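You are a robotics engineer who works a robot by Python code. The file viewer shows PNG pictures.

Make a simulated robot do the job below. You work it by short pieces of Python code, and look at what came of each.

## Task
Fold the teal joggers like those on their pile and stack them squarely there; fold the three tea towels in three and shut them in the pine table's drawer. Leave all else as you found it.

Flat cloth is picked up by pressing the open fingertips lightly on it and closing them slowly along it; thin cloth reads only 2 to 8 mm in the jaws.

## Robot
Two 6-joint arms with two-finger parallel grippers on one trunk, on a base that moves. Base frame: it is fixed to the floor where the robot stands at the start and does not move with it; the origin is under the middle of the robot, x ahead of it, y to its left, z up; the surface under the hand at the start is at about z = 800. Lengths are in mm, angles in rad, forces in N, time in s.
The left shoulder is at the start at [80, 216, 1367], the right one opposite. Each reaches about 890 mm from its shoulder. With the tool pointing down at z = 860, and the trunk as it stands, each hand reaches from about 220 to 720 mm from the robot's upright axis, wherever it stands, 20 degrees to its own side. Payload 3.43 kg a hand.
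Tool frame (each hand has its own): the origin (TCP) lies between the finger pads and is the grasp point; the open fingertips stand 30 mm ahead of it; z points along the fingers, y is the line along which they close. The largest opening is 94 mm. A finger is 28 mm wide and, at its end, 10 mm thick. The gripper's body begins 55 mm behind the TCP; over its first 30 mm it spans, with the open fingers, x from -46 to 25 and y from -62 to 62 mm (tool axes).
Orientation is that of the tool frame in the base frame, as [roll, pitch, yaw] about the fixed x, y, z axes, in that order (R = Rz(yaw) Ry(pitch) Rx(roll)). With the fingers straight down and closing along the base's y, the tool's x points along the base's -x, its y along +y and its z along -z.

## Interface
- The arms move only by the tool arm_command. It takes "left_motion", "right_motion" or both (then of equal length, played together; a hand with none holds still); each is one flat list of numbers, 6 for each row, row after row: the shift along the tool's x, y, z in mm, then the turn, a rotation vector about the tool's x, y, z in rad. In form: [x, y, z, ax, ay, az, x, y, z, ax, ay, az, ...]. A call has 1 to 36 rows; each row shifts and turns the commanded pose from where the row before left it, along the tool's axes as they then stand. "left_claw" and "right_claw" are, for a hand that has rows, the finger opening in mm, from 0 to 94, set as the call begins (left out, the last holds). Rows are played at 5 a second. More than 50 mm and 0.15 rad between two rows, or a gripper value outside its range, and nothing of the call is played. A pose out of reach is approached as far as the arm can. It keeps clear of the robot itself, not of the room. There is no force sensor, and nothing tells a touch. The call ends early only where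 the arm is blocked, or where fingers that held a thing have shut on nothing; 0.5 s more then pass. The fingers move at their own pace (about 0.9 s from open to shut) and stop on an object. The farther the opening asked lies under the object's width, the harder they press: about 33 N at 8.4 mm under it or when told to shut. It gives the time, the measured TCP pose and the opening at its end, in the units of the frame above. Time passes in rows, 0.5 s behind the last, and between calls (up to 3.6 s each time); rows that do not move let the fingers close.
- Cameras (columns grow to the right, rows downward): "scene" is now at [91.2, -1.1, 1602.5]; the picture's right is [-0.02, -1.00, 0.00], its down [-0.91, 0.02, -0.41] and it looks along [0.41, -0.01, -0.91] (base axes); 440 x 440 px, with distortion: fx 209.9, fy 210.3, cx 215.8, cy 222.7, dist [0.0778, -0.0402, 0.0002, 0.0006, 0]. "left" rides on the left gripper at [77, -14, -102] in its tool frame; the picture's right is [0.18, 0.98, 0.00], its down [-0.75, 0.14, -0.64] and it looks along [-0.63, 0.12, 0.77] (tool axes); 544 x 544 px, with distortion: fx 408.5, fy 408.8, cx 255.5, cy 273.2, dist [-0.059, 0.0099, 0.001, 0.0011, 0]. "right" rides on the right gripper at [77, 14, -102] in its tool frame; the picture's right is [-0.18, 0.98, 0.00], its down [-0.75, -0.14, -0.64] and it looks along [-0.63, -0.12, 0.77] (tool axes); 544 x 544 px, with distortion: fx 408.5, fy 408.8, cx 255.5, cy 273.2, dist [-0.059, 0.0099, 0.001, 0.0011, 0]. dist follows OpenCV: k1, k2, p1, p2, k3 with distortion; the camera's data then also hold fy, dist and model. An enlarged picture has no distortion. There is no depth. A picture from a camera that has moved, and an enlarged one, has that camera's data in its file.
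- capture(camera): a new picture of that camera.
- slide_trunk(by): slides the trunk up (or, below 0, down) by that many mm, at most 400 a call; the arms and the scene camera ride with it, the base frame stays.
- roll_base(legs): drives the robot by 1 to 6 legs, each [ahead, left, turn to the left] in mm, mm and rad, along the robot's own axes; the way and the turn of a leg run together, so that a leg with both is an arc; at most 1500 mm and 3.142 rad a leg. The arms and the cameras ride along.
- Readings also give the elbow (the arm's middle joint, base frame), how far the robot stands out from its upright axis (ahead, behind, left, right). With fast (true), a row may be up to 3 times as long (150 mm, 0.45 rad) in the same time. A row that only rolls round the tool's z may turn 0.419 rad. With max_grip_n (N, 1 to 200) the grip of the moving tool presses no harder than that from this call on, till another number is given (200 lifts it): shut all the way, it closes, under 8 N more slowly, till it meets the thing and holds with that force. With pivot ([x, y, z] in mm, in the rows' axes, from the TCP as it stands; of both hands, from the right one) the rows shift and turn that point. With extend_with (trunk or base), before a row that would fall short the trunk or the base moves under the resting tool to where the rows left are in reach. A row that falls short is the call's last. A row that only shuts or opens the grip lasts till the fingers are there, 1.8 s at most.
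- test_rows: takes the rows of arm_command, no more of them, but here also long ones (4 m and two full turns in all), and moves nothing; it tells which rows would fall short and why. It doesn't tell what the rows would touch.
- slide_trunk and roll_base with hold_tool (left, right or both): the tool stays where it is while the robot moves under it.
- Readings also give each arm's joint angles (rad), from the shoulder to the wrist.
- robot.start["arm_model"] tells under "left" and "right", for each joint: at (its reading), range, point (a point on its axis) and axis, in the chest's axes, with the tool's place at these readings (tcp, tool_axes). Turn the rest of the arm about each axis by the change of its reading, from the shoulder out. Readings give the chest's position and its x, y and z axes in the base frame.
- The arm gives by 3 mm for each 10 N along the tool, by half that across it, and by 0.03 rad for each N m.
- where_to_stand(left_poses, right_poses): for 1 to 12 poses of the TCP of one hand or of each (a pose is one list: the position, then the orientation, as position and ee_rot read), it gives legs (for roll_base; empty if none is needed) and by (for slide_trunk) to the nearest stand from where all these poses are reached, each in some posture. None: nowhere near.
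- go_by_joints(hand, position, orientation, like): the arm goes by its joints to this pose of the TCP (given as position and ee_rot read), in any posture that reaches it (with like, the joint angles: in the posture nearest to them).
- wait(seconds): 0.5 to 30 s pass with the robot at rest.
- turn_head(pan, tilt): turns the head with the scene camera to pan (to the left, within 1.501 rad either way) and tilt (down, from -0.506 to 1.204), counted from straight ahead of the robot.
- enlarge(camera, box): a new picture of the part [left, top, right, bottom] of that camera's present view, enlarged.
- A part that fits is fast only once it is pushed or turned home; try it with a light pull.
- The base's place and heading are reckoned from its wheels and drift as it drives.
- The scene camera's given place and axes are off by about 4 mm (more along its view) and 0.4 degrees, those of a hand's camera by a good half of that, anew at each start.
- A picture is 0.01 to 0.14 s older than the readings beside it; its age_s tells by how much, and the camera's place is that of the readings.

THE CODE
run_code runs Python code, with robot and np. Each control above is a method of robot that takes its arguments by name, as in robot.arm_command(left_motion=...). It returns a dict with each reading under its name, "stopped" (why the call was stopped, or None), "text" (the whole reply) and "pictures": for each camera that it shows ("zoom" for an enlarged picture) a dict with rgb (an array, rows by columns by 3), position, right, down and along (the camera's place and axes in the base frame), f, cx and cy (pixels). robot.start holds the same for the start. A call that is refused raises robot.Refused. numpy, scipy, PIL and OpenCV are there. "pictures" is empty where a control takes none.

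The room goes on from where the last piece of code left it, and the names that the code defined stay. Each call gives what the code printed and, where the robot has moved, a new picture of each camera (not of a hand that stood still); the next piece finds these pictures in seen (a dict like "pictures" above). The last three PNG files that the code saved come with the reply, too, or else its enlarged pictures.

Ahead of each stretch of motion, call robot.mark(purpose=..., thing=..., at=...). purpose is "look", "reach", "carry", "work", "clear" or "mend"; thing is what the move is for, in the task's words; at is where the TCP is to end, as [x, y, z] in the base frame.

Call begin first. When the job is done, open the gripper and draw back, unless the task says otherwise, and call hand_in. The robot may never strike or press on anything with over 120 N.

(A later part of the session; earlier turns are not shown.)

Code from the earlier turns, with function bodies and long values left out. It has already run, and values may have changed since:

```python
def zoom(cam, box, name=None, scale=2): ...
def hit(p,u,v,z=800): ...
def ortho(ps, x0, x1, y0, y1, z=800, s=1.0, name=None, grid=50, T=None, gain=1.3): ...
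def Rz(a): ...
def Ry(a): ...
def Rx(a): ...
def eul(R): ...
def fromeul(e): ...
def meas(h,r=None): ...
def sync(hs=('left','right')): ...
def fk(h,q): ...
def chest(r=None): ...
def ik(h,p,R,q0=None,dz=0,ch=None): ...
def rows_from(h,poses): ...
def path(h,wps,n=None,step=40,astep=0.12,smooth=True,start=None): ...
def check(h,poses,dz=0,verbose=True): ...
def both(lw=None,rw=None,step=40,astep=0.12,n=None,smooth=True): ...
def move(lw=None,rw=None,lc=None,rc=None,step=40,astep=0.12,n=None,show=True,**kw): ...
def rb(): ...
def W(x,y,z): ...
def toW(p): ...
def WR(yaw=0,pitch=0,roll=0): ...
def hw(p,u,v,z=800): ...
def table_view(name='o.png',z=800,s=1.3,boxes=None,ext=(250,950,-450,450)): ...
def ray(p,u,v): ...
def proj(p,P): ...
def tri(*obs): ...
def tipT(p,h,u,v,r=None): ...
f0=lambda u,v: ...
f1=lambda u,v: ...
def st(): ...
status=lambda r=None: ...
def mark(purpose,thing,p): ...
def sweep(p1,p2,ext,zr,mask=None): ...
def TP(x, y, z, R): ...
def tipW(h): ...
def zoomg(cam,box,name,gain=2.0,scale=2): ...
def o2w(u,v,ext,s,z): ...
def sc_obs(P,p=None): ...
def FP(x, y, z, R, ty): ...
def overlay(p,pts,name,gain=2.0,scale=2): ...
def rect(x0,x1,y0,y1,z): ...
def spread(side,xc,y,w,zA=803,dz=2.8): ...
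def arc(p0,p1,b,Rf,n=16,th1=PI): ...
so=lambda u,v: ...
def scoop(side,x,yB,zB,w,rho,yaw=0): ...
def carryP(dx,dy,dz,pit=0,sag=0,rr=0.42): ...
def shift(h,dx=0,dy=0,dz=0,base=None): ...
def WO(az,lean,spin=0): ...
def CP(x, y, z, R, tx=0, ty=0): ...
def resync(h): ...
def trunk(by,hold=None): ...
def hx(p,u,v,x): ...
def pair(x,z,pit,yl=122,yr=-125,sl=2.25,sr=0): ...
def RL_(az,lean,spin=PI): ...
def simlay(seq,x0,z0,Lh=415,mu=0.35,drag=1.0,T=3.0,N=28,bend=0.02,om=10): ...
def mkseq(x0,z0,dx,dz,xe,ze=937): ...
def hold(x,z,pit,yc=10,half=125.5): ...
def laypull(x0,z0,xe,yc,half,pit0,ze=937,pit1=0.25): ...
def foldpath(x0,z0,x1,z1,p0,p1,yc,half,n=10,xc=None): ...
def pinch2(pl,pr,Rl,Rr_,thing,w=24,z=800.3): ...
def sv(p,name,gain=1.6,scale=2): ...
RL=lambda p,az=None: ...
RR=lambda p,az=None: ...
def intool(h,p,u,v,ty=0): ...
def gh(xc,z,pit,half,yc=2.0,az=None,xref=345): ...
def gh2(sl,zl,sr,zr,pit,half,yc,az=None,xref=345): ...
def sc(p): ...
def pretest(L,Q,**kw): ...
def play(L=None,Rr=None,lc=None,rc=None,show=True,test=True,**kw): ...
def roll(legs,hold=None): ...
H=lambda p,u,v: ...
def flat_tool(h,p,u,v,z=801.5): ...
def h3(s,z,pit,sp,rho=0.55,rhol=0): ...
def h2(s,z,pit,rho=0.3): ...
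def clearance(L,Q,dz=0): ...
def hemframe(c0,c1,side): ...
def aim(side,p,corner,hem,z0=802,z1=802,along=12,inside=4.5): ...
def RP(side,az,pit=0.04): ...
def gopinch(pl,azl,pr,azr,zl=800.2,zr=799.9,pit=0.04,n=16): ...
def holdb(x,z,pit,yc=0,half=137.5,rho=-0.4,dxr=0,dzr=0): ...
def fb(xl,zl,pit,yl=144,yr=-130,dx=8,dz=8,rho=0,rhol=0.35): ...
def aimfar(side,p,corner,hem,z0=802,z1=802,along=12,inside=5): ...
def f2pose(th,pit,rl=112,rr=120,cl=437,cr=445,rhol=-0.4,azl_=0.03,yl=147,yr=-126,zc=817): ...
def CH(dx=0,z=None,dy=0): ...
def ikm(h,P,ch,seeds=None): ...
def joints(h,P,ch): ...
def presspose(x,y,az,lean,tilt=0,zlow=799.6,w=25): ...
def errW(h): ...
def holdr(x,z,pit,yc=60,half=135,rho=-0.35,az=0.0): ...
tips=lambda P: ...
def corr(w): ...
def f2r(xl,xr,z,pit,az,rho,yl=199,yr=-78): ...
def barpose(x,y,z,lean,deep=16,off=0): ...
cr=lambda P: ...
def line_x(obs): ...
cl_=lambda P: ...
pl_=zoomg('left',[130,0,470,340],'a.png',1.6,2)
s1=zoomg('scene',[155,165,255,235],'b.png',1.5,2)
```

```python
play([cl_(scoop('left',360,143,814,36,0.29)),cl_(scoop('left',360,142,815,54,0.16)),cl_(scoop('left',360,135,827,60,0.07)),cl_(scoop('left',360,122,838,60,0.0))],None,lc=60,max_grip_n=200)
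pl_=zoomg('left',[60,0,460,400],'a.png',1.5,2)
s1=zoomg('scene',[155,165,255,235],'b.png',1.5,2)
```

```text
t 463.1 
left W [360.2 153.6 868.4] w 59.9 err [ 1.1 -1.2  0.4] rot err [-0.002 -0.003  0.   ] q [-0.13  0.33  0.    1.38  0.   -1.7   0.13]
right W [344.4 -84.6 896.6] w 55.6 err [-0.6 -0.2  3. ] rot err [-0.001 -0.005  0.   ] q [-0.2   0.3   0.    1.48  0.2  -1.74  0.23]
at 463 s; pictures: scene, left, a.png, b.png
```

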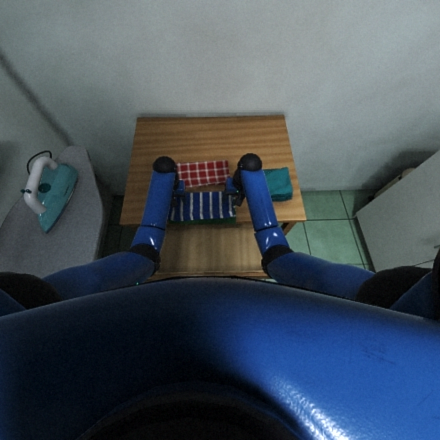

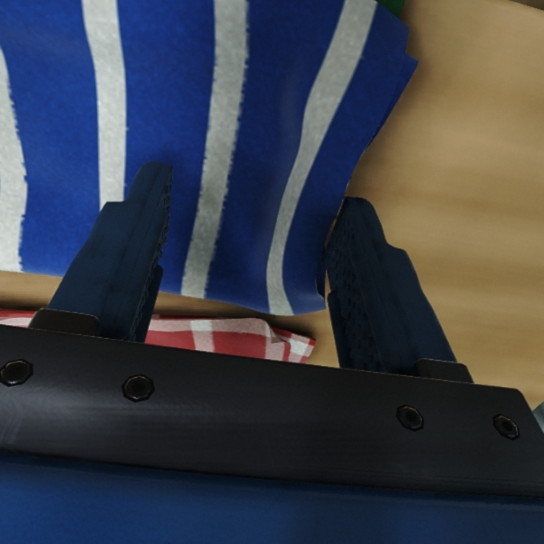

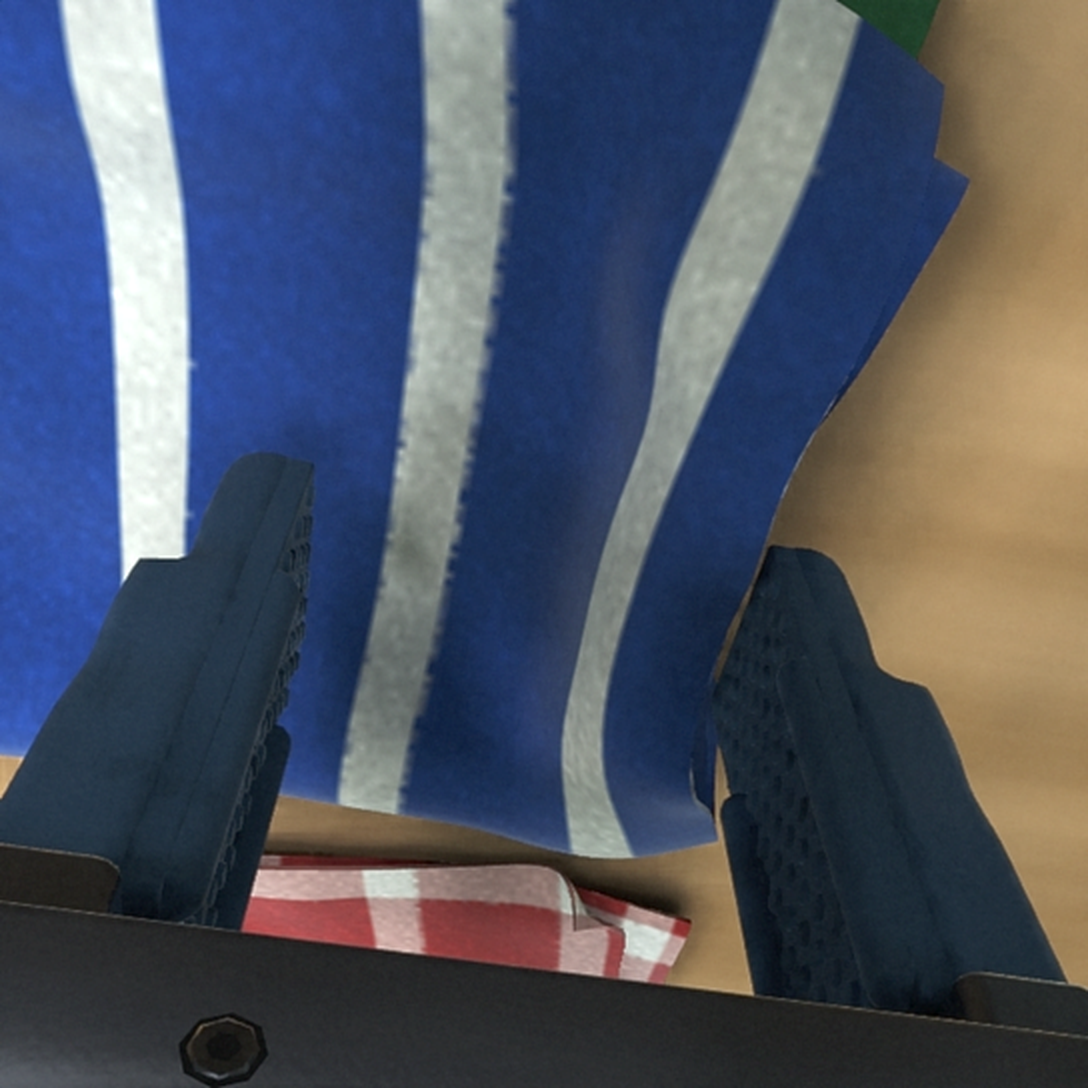

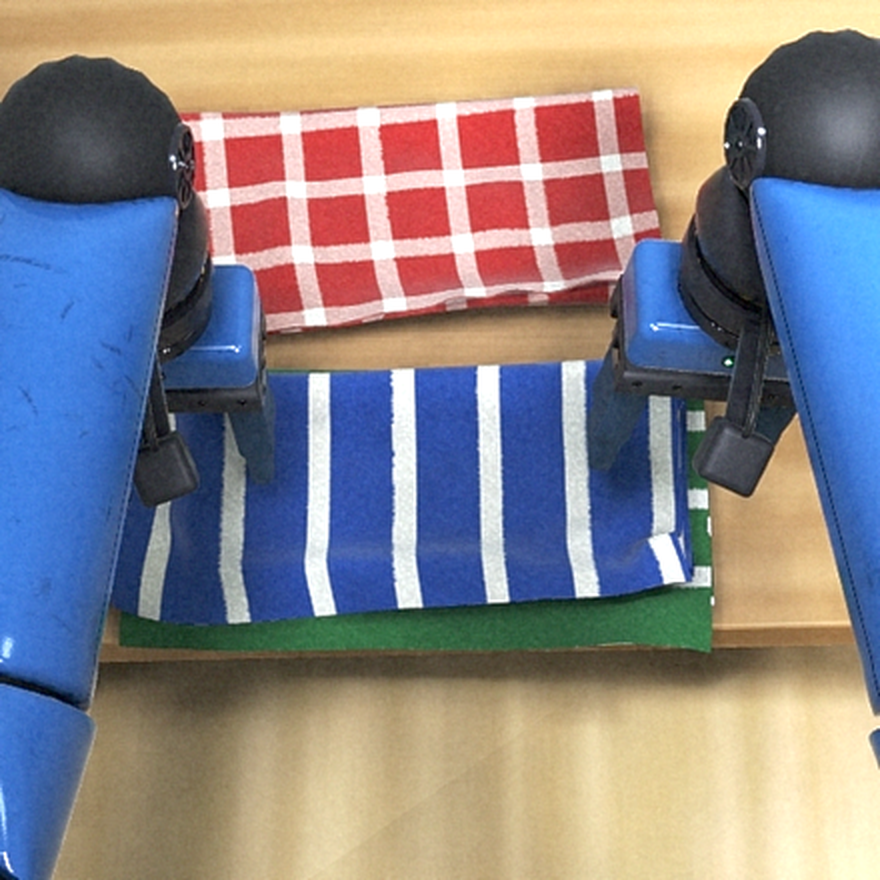

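```python
pr_=zoomg('right',[60,0,460,400],'b.png',1.4,2)
print('green L',hw(pl_,935/2,10/2,806),'blue L',[list(hw(pl_,u/2,v/2,812)[:2]) for u,v in ((968,180),(820,425),(765,560),(722,680))])
print('scene',hw(s1,711/2,650/2,806),hw(s1,711/2,520/2,806),hw(s1,120/2,645/2,806))
```

```text
green L [288.4 191.7 806. ] blue L [[np.float64(304.9), np.float64(202.0)], [np.float64(340.8), np.float64(194.7)], [np.float64(364.9), np.float64(194.1)], [np.float64(390.2), np.float64(194.4)]]
scene [264.2 -95.2 806. ] [335.7 -99.7 806. ] [274.  193.3 806. ]
at 463 s; pictures: b.png
```

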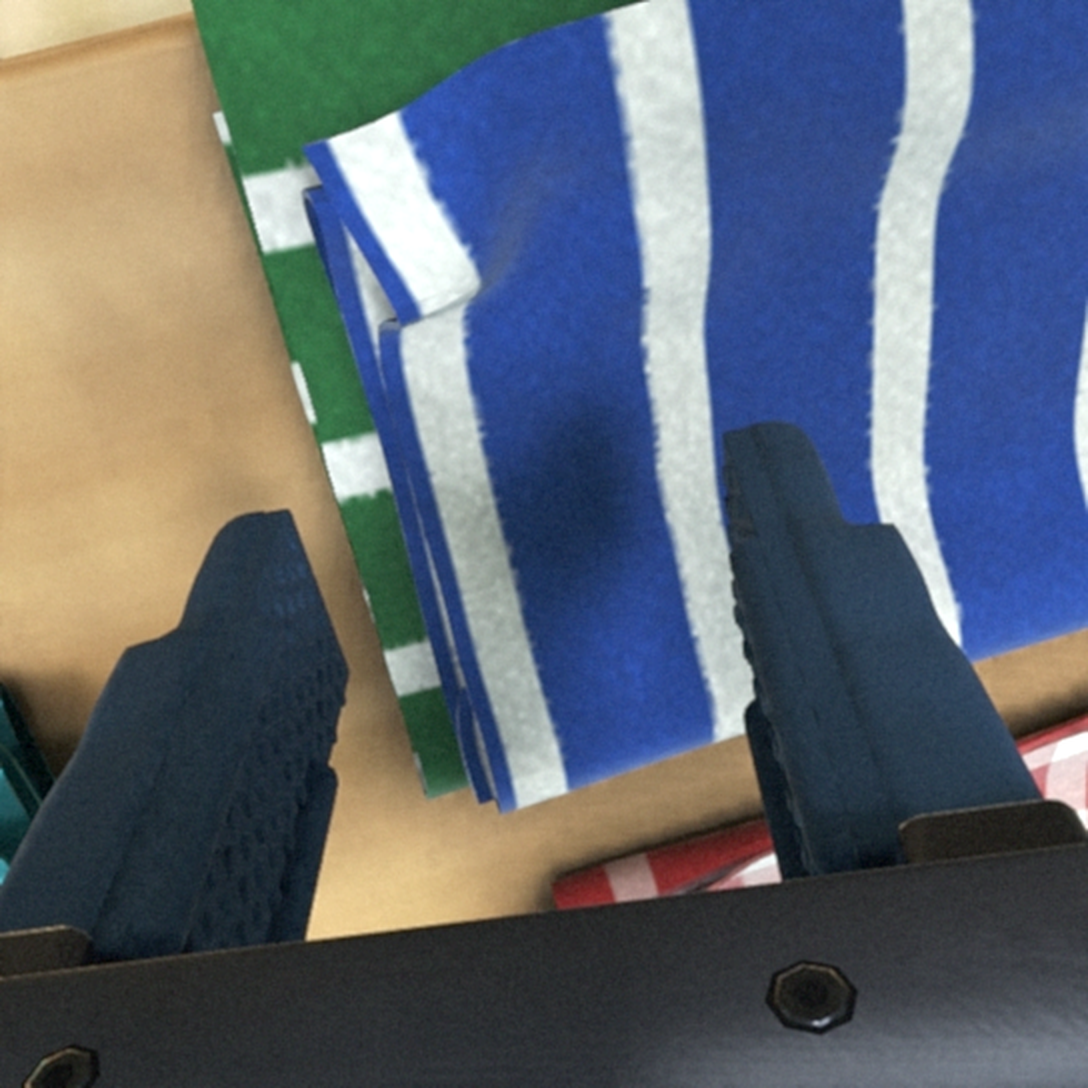

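```python
print('green R',hw(pr_,335/2,490/2,806),'blue R',hw(pr_,392/2,480/2,812),hw(pr_,412/2,480/2,815))
eL,eR=errW('left'),errW('right'); print(eL,eR)
XG=358
def two(x,yl,yr,z,w,rho=0.0,xr=None): return corr((scoop('left',x,yl,z,w,rho),scoop('right',x if xr is None else xr,yr,z,w,rho)))
yBl,yBr=116,-26
a=two(XG,yBl,yBr,826,60); b=two(XG,yBl,yBr,810.3,60)
L,Q=both([a[0],b[0]],[a[1],b[1]],step=16)
f=two(XG,yBl,yBr,811,18,0.08)
print(clearance(L,Q),clearance([f[0]],[f[1]]),pretest(L+[f[0]],Q+[f[1]]))
```

```text
green R [ 351.6 -107.   806. ] blue R [349.9 -96.  812. ] [349.5 -92.4 815. ]
[ 1.07761404 -1.15582093  0.35941326] [-0.63201764 -0.18744435  2.95941326]
[231. 220. 210. 205. 205.] [168.] every row is in reach
at 463 s; pictures: scene
```

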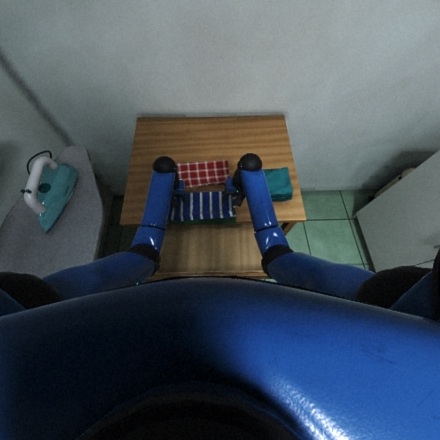

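```python
mark('reach','green and blue tea towels',b[0][0])
play(L,Q,lc=60,rc=60); print(tipW('left'),tipW('right'))
for w in (47,35):
    p=two(XG,yBl,yBr,810.3,w); play([p[0]],[p[1]],lc=w,rc=w,max_grip_n=20,show=(w==35))
pl_=zoomg('left',[100,0,460,360],'a.png',1.5,2); pr_=zoomg('right',[60,0,420,360],'b.png',1.4,2)
```

```text
t 464.6 
left W [357.6 147.  841.2] w 59.9 err [ 0.7 -1.2  1.3] rot err [-0.002 -0.003  0.   ] q [-0.14  0.32  0.    1.3   0.   -1.62  0.15]
right W [358.2 -57.4 840.6] w 59.8 err [-0.5 -0.6  3.3] rot err [ 0.001 -0.004  0.002] q [-0.33  0.4   0.    1.18  0.   -1.57  0.32]
[357.7 146.9 811.2] [358.3 -57.4 810.6]
t 466.6 
left W [357.3 134.5 840.3] w 33.3 err [ 0.4 -1.2  0.4] rot err [-0.001 -0.003  0.   ] q [-0.17  0.33  0.    1.29 -0.   -1.61  0.18]
right W [358.4 -45.1 840.4] w 34.9 err [-0.3 -0.8  3.1] rot err [ 0.001 -0.004  0.002] q [-0.35  0.42  0.    1.15  0.   -1.57  0.35]
at 467 s; pictures: scene, right, left, a.png, b.png
```

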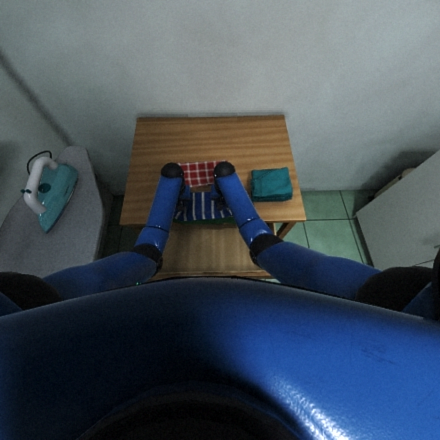

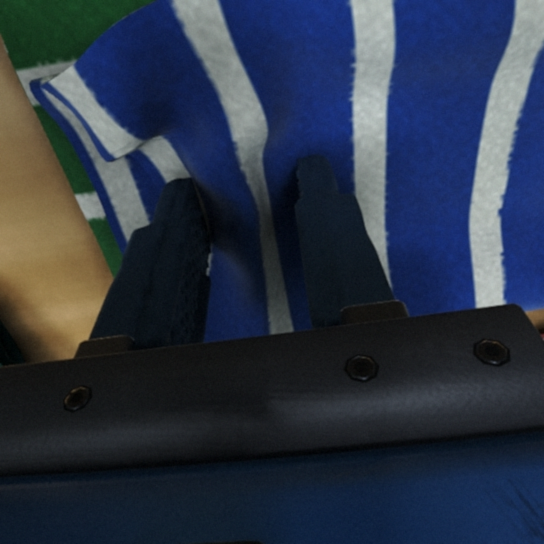

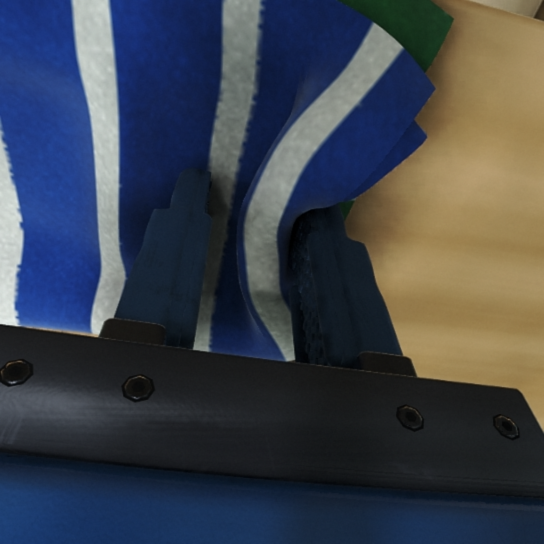

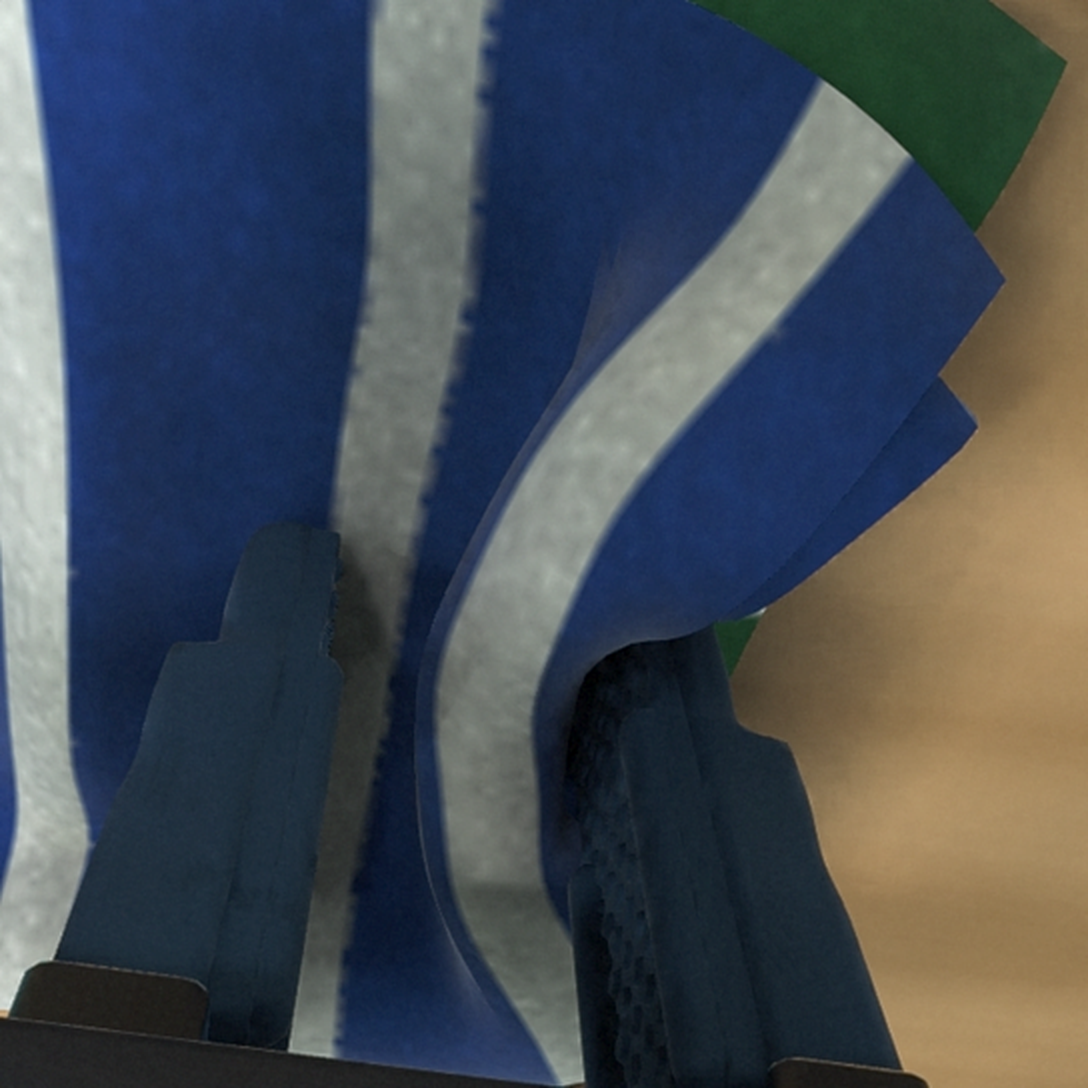

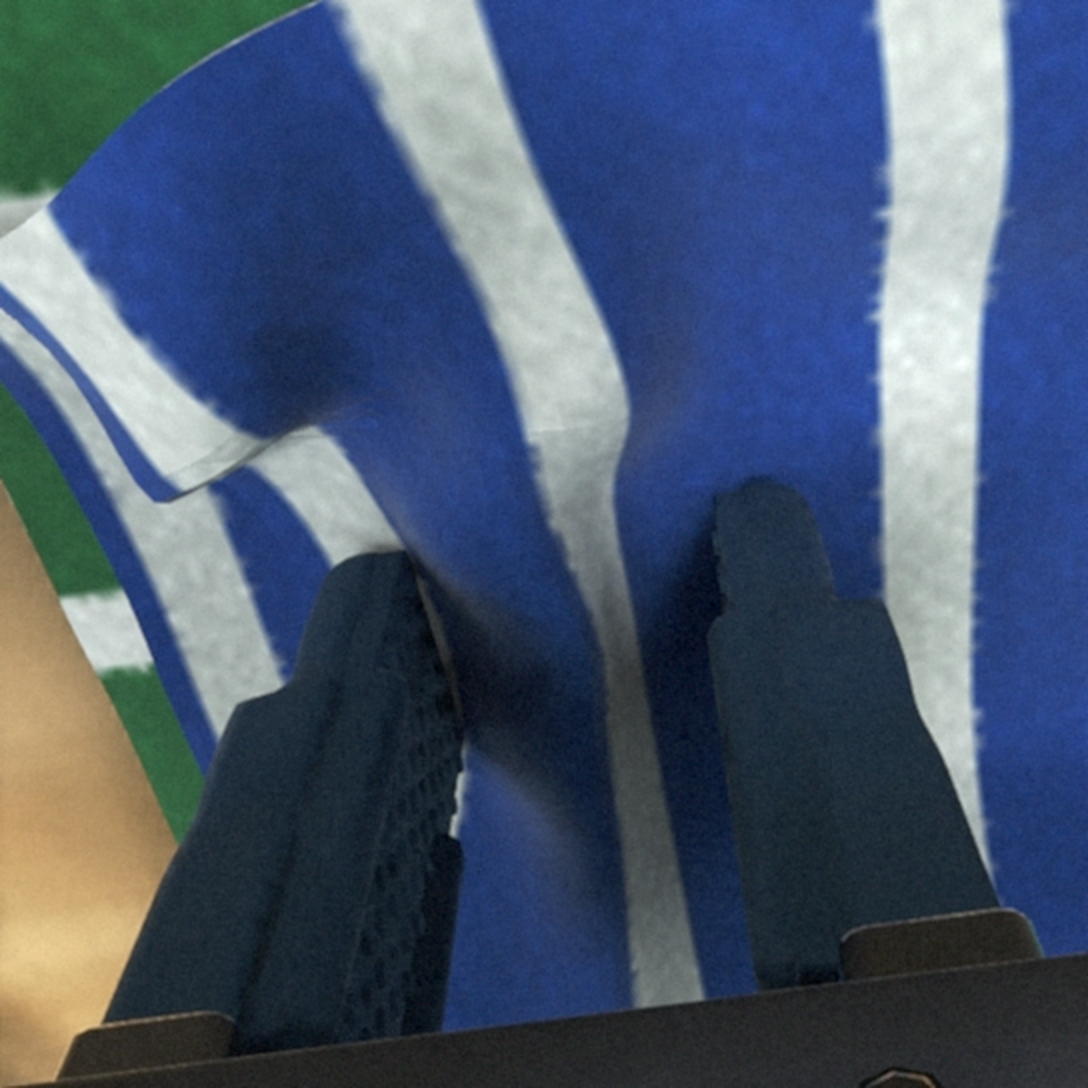

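```python
mark('mend','green and blue tea towels',b[0][0])
p1=two(XG,yBl,yBr,810,48); p2=two(XG,yBl,yBr,810,60); p3=two(XG,yBl,yBr,806,60)
play([p1[0],p2[0]],[p1[1],p2[1]],lc=60,rc=60,show=False)
play([p3[0]],[p3[1]]); print(tipW('left'),tipW('right'))
pl_=zoomg('left',[100,0,460,360],'a.png',1.5,2); pr_=zoomg('right',[60,0,420,360],'b.png',1.4,2)
```

```text
t 468.3 
left W [357.5 146.8 837. ] w 60.3 err [ 0.6 -1.3  1.4] rot err [-0.001 -0.003  0.   ] q [-0.14  0.33  0.    1.28 -0.   -1.6   0.15]
right W [358.3 -57.4 837.2] w 59.9 err [-0.4 -0.6  4.2] rot err [-0.001 -0.004  0.002] q [-0.33  0.4   0.    1.16 -0.   -1.56  0.32]
[357.6 146.8 807. ] [358.4 -57.4 807.2]
at 468 s; pictures: scene, right, left, a.png, b.png
```

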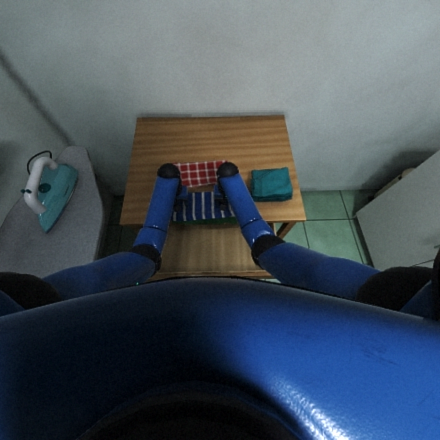

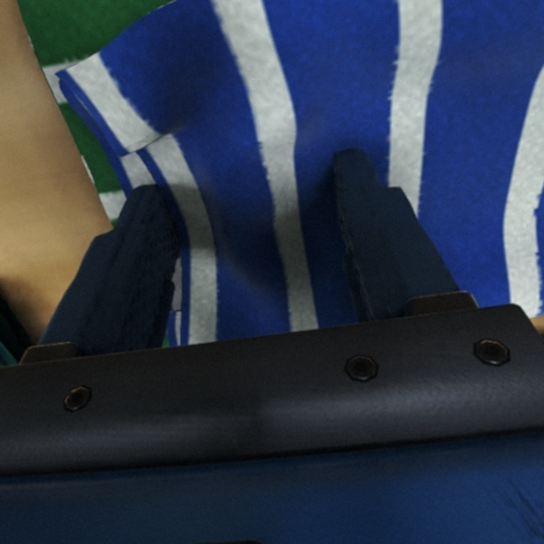

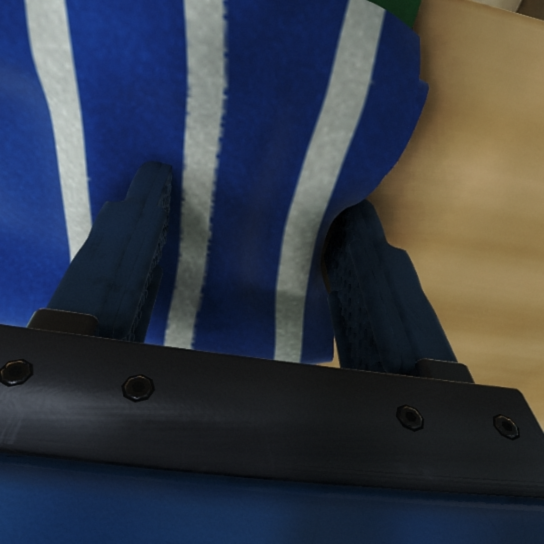

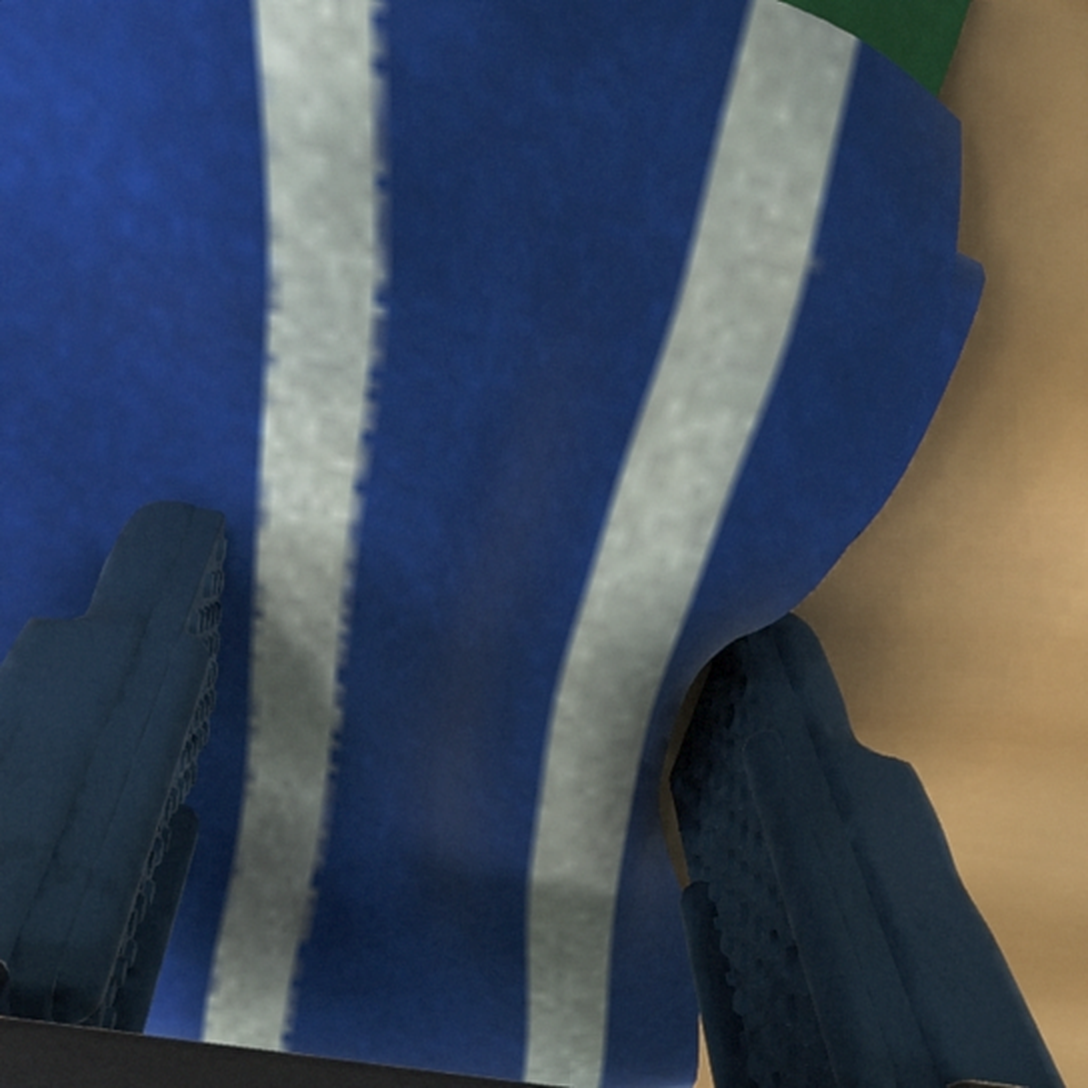

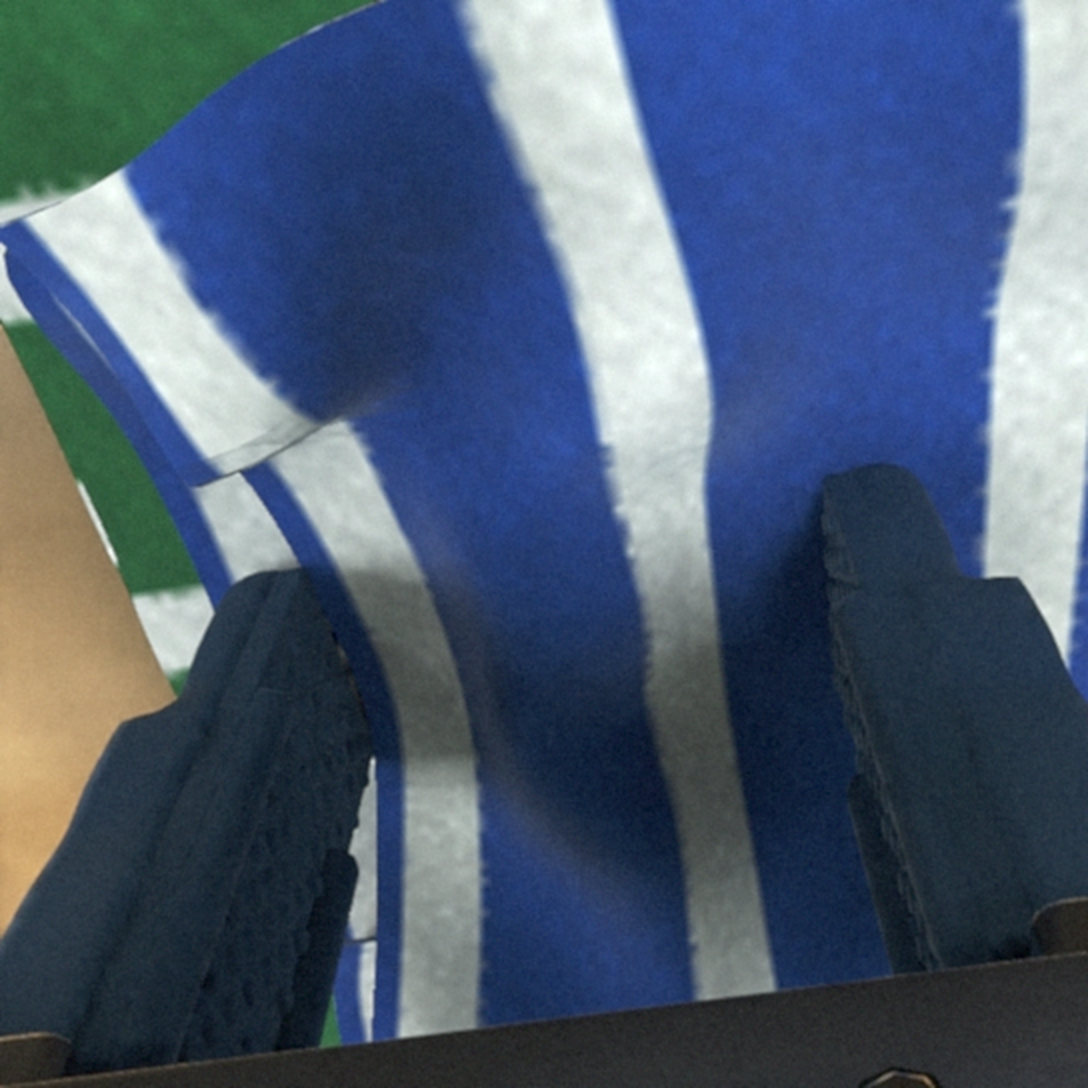

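```python
pz=zoomg('left',[290,150,410,370],'a.png',2.6,2)
pl2=zoomg('left',[200,0,544,200],'b.png',1.6,2)
s1=zoomg('scene',[165,185,250,230],'c.png',1.5,2)
print([list(hw(pl_,u/2,v/2,z)[:2]) for u,v,z in ((968,5,806),(935,90,806),(985,270,812),(670,780,812),(670,780,801))])
```

```text
[[np.float64(283.4), np.float64(179.5)], [np.float64(290.2), np.float64(179.4)], [np.float64(303.2), np.float64(188.7)], [np.float64(370.4), np.float64(176.7)], [np.float64(378.3), np.float64(180.6)]]
at 468 s; pictures: a.png, b.png, c.png
```

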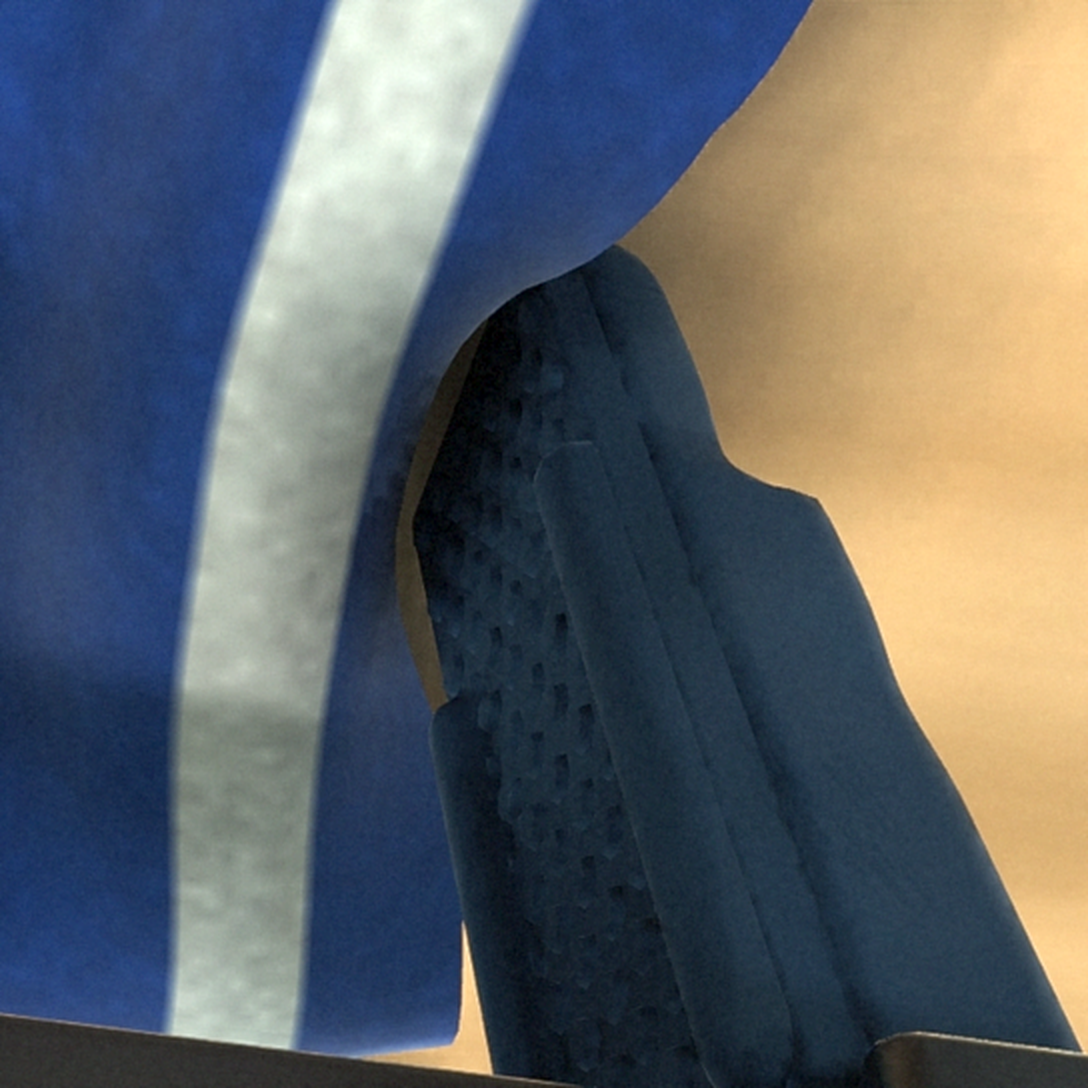

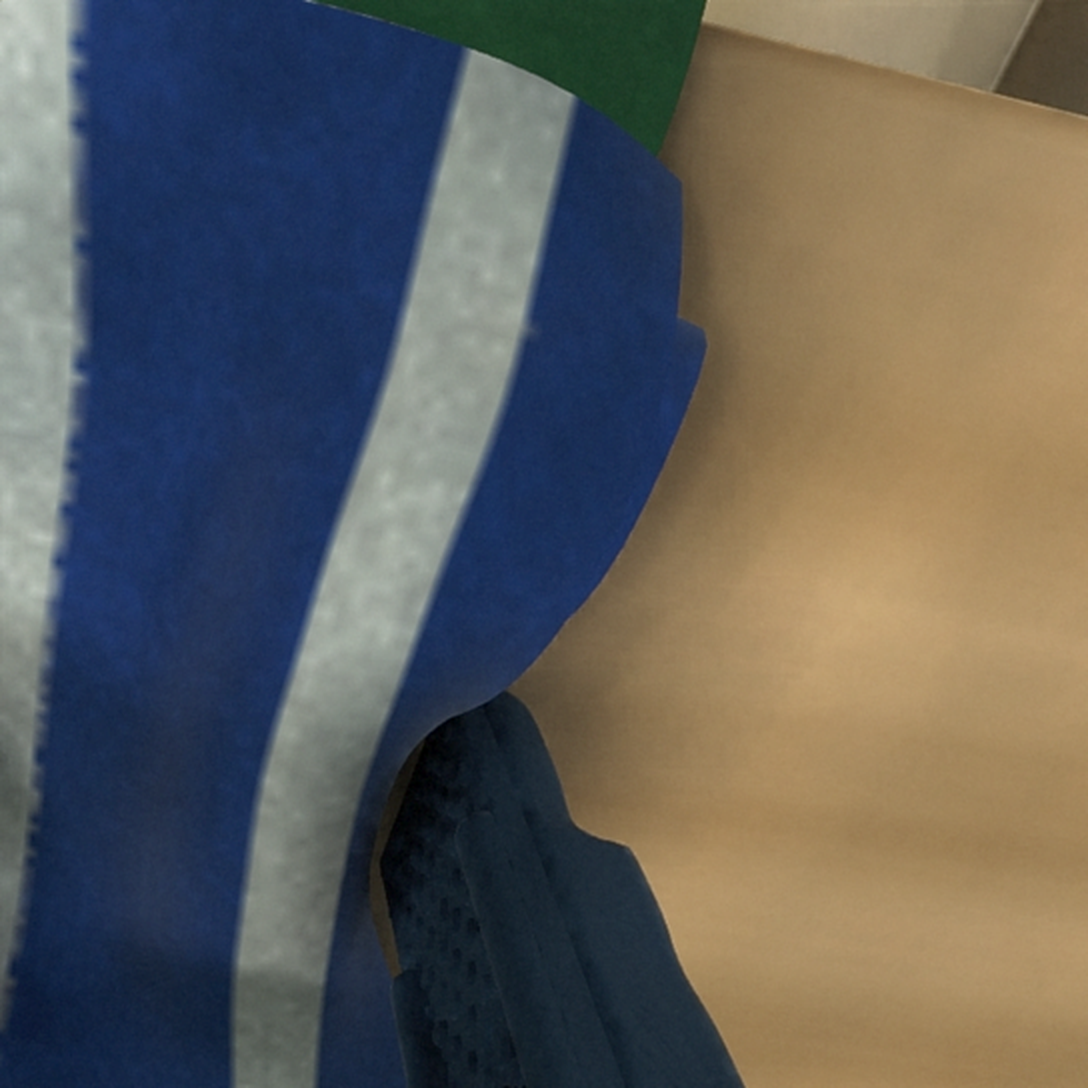

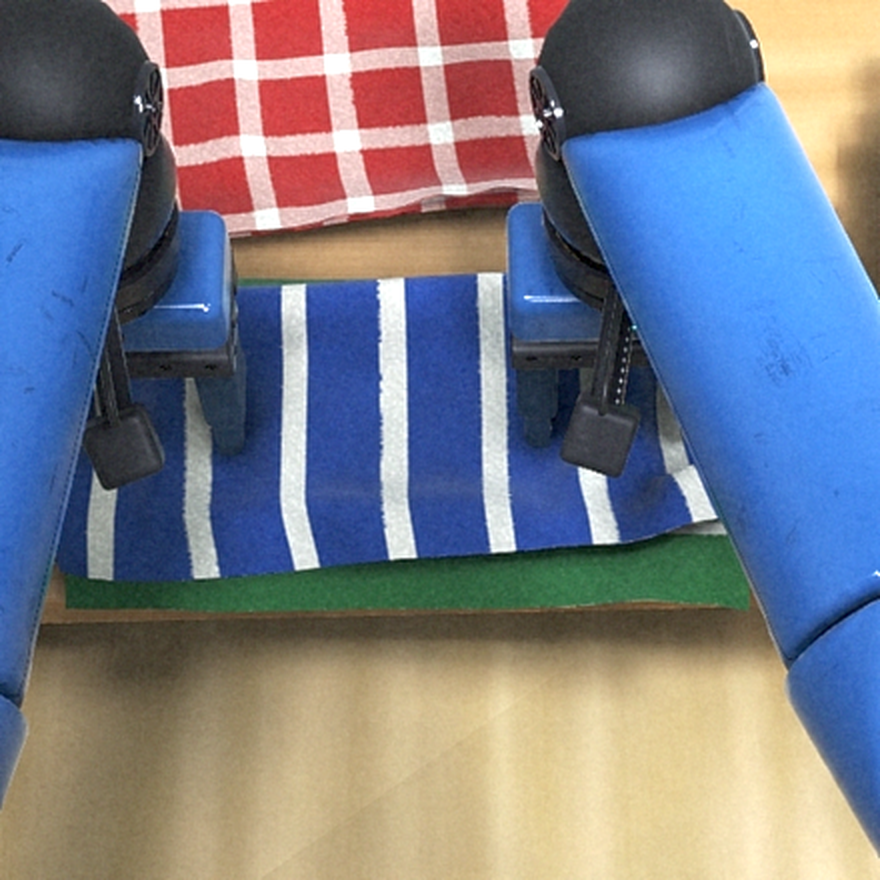

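```python
def two2(w,rl,zl=804.6,zr=804.0,rr=0.025): return corr((scoop('left',XG,yBl,zl,w,rl),scoop('right',XG,yBr,zr,w,rr)))
mark('reach','green and blue tea towels',two2(20,0.25)[0][0])
p=two2(60,0.095); play([p[0]],[p[1]]); 
for w,rl in ((47,0.12),(35,0.16)):
    p=two2(w,rl); play([p[0]],[p[1]],lc=w,rc=w,max_grip_n=22,show=(w==35))
pl_=zoomg('left',[100,0,460,360],'a.png',1.5,2); pr_=zoomg('right',[0,0,400,400],'b.png',1.4,2)
```

```text
t 468.8 
left W [357.7 149.5 834.9] w 60.5 err [ 0.7 -1.4  3.7] rot err [ 0.004 -0.004  0.   ] q [-0.1   0.32  0.    1.27  0.09 -1.58  0.11]
right W [357.9 -57.8 836.7] w 60.1 err [-0.8 -0.2  6.4] rot err [-0.006 -0.006  0.   ] q [-0.32  0.4   0.    1.16  0.02 -1.55  0.31]
t 471.0 
left W [358.  139.6 834.9] w 34.9 err [ 1.  -0.6  4. ] rot err [ 0.002 -0.004  0.003] q [-0.09  0.32  0.    1.27  0.16 -1.57  0.1 ]
right W [358.1 -46.2 836.7] w 34.2 err [-0.5 -1.1  6.1] rot err [-0.006 -0.006  0.   ] q [-0.35  0.41  0.    1.14  0.02 -1.54  0.34]
at 471 s; pictures: scene, right, left, a.png, b.png
```

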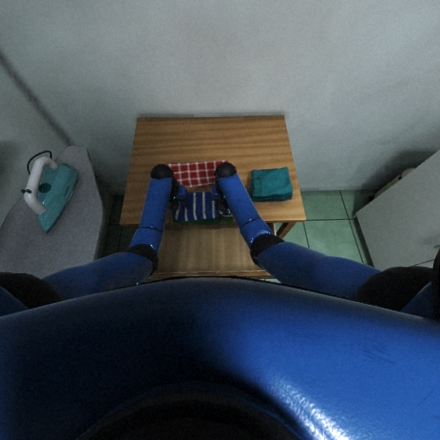

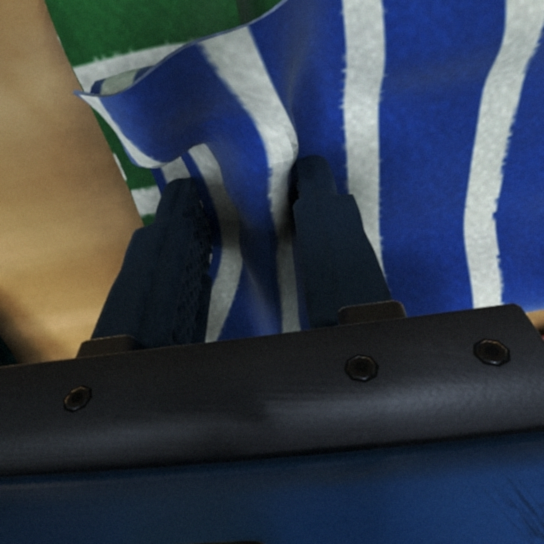

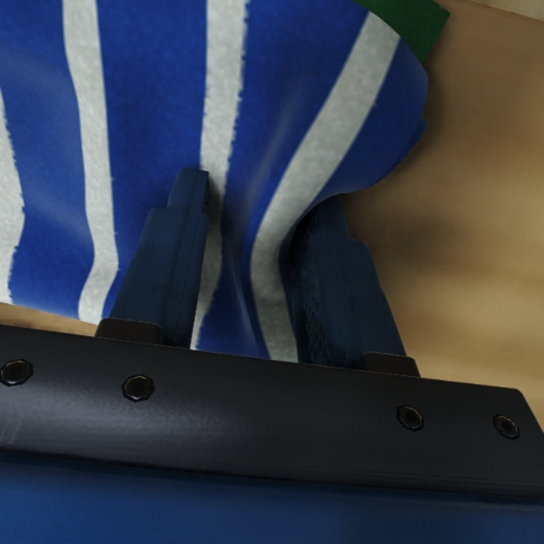

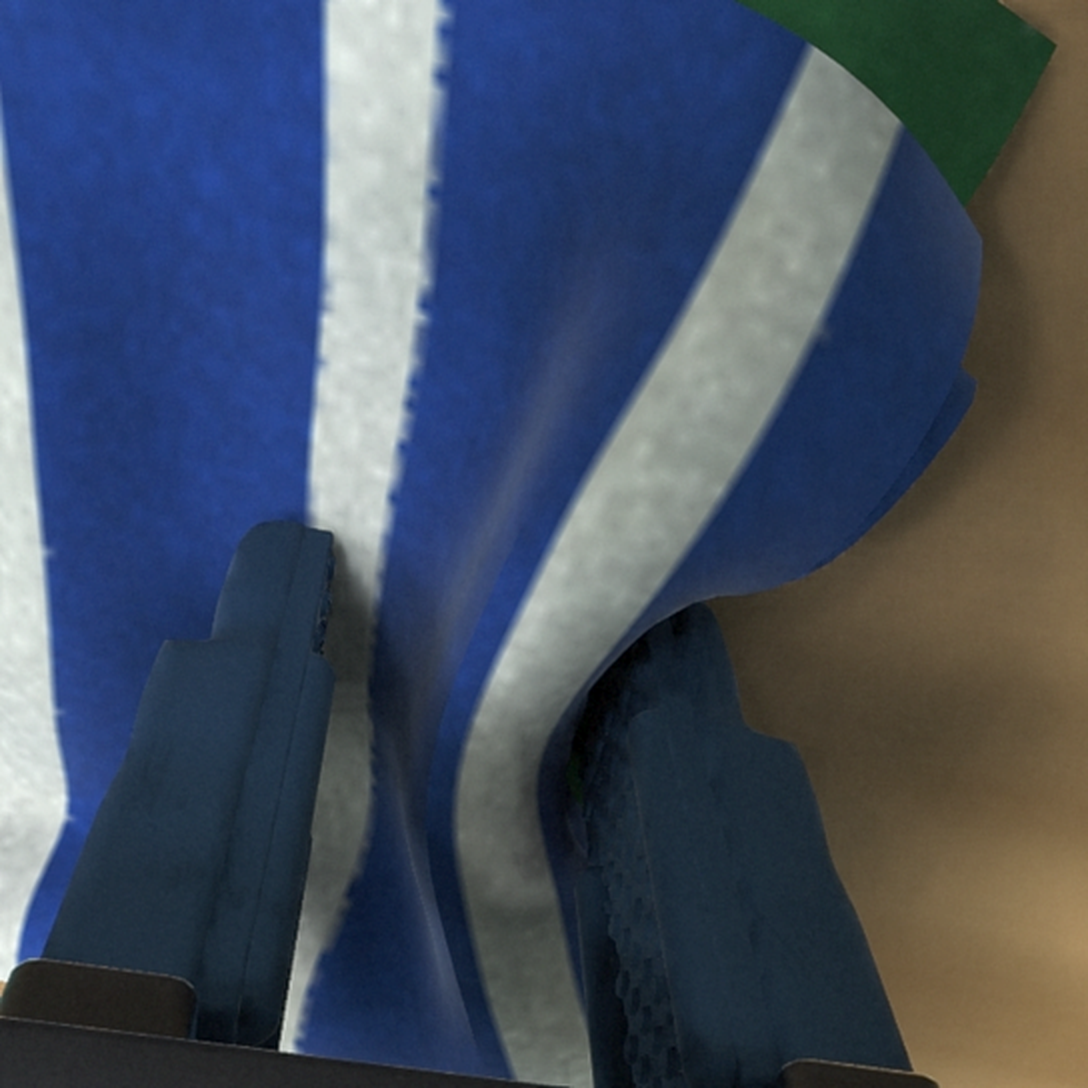

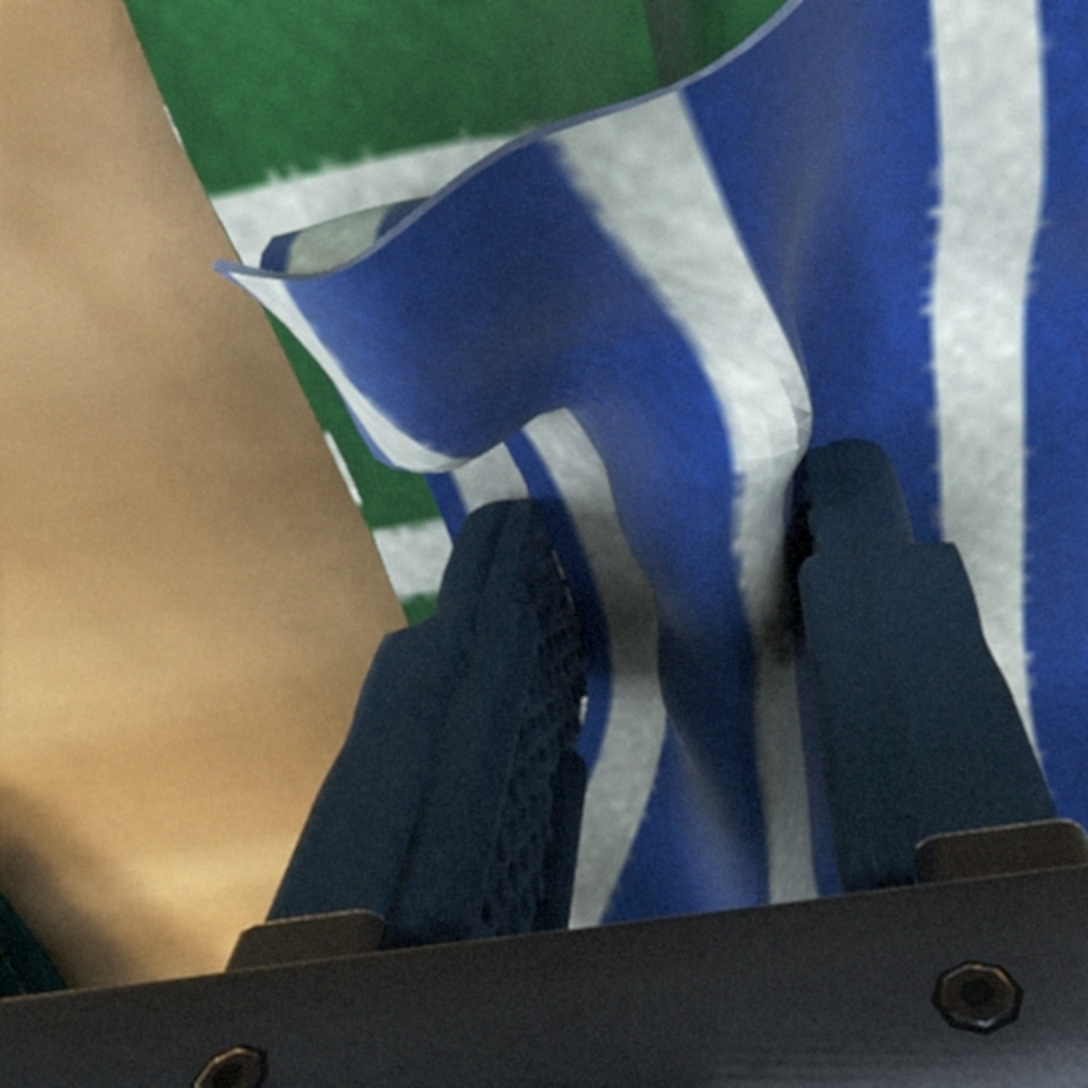

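```python
print([list(hw(pr_,u/2,v/2,805)[:2]) for u,v in ((125,0),(215,200),(370,520),(405,625))])
s1=zoomg('scene',[165,185,250,230],'c.png',1.5,2)
pr2=zoomg('right',[0,0,544,544],'b.png',1.4,2)
```

```text
[[np.float64(281.3), np.float64(-91.6)], [np.float64(300.3), np.float64(-91.4)], [np.float64(341.7), np.float64(-89.4)], [np.float64(359.0), np.float64(-90.8)]]
at 471 s; pictures: c.png, b.png
```

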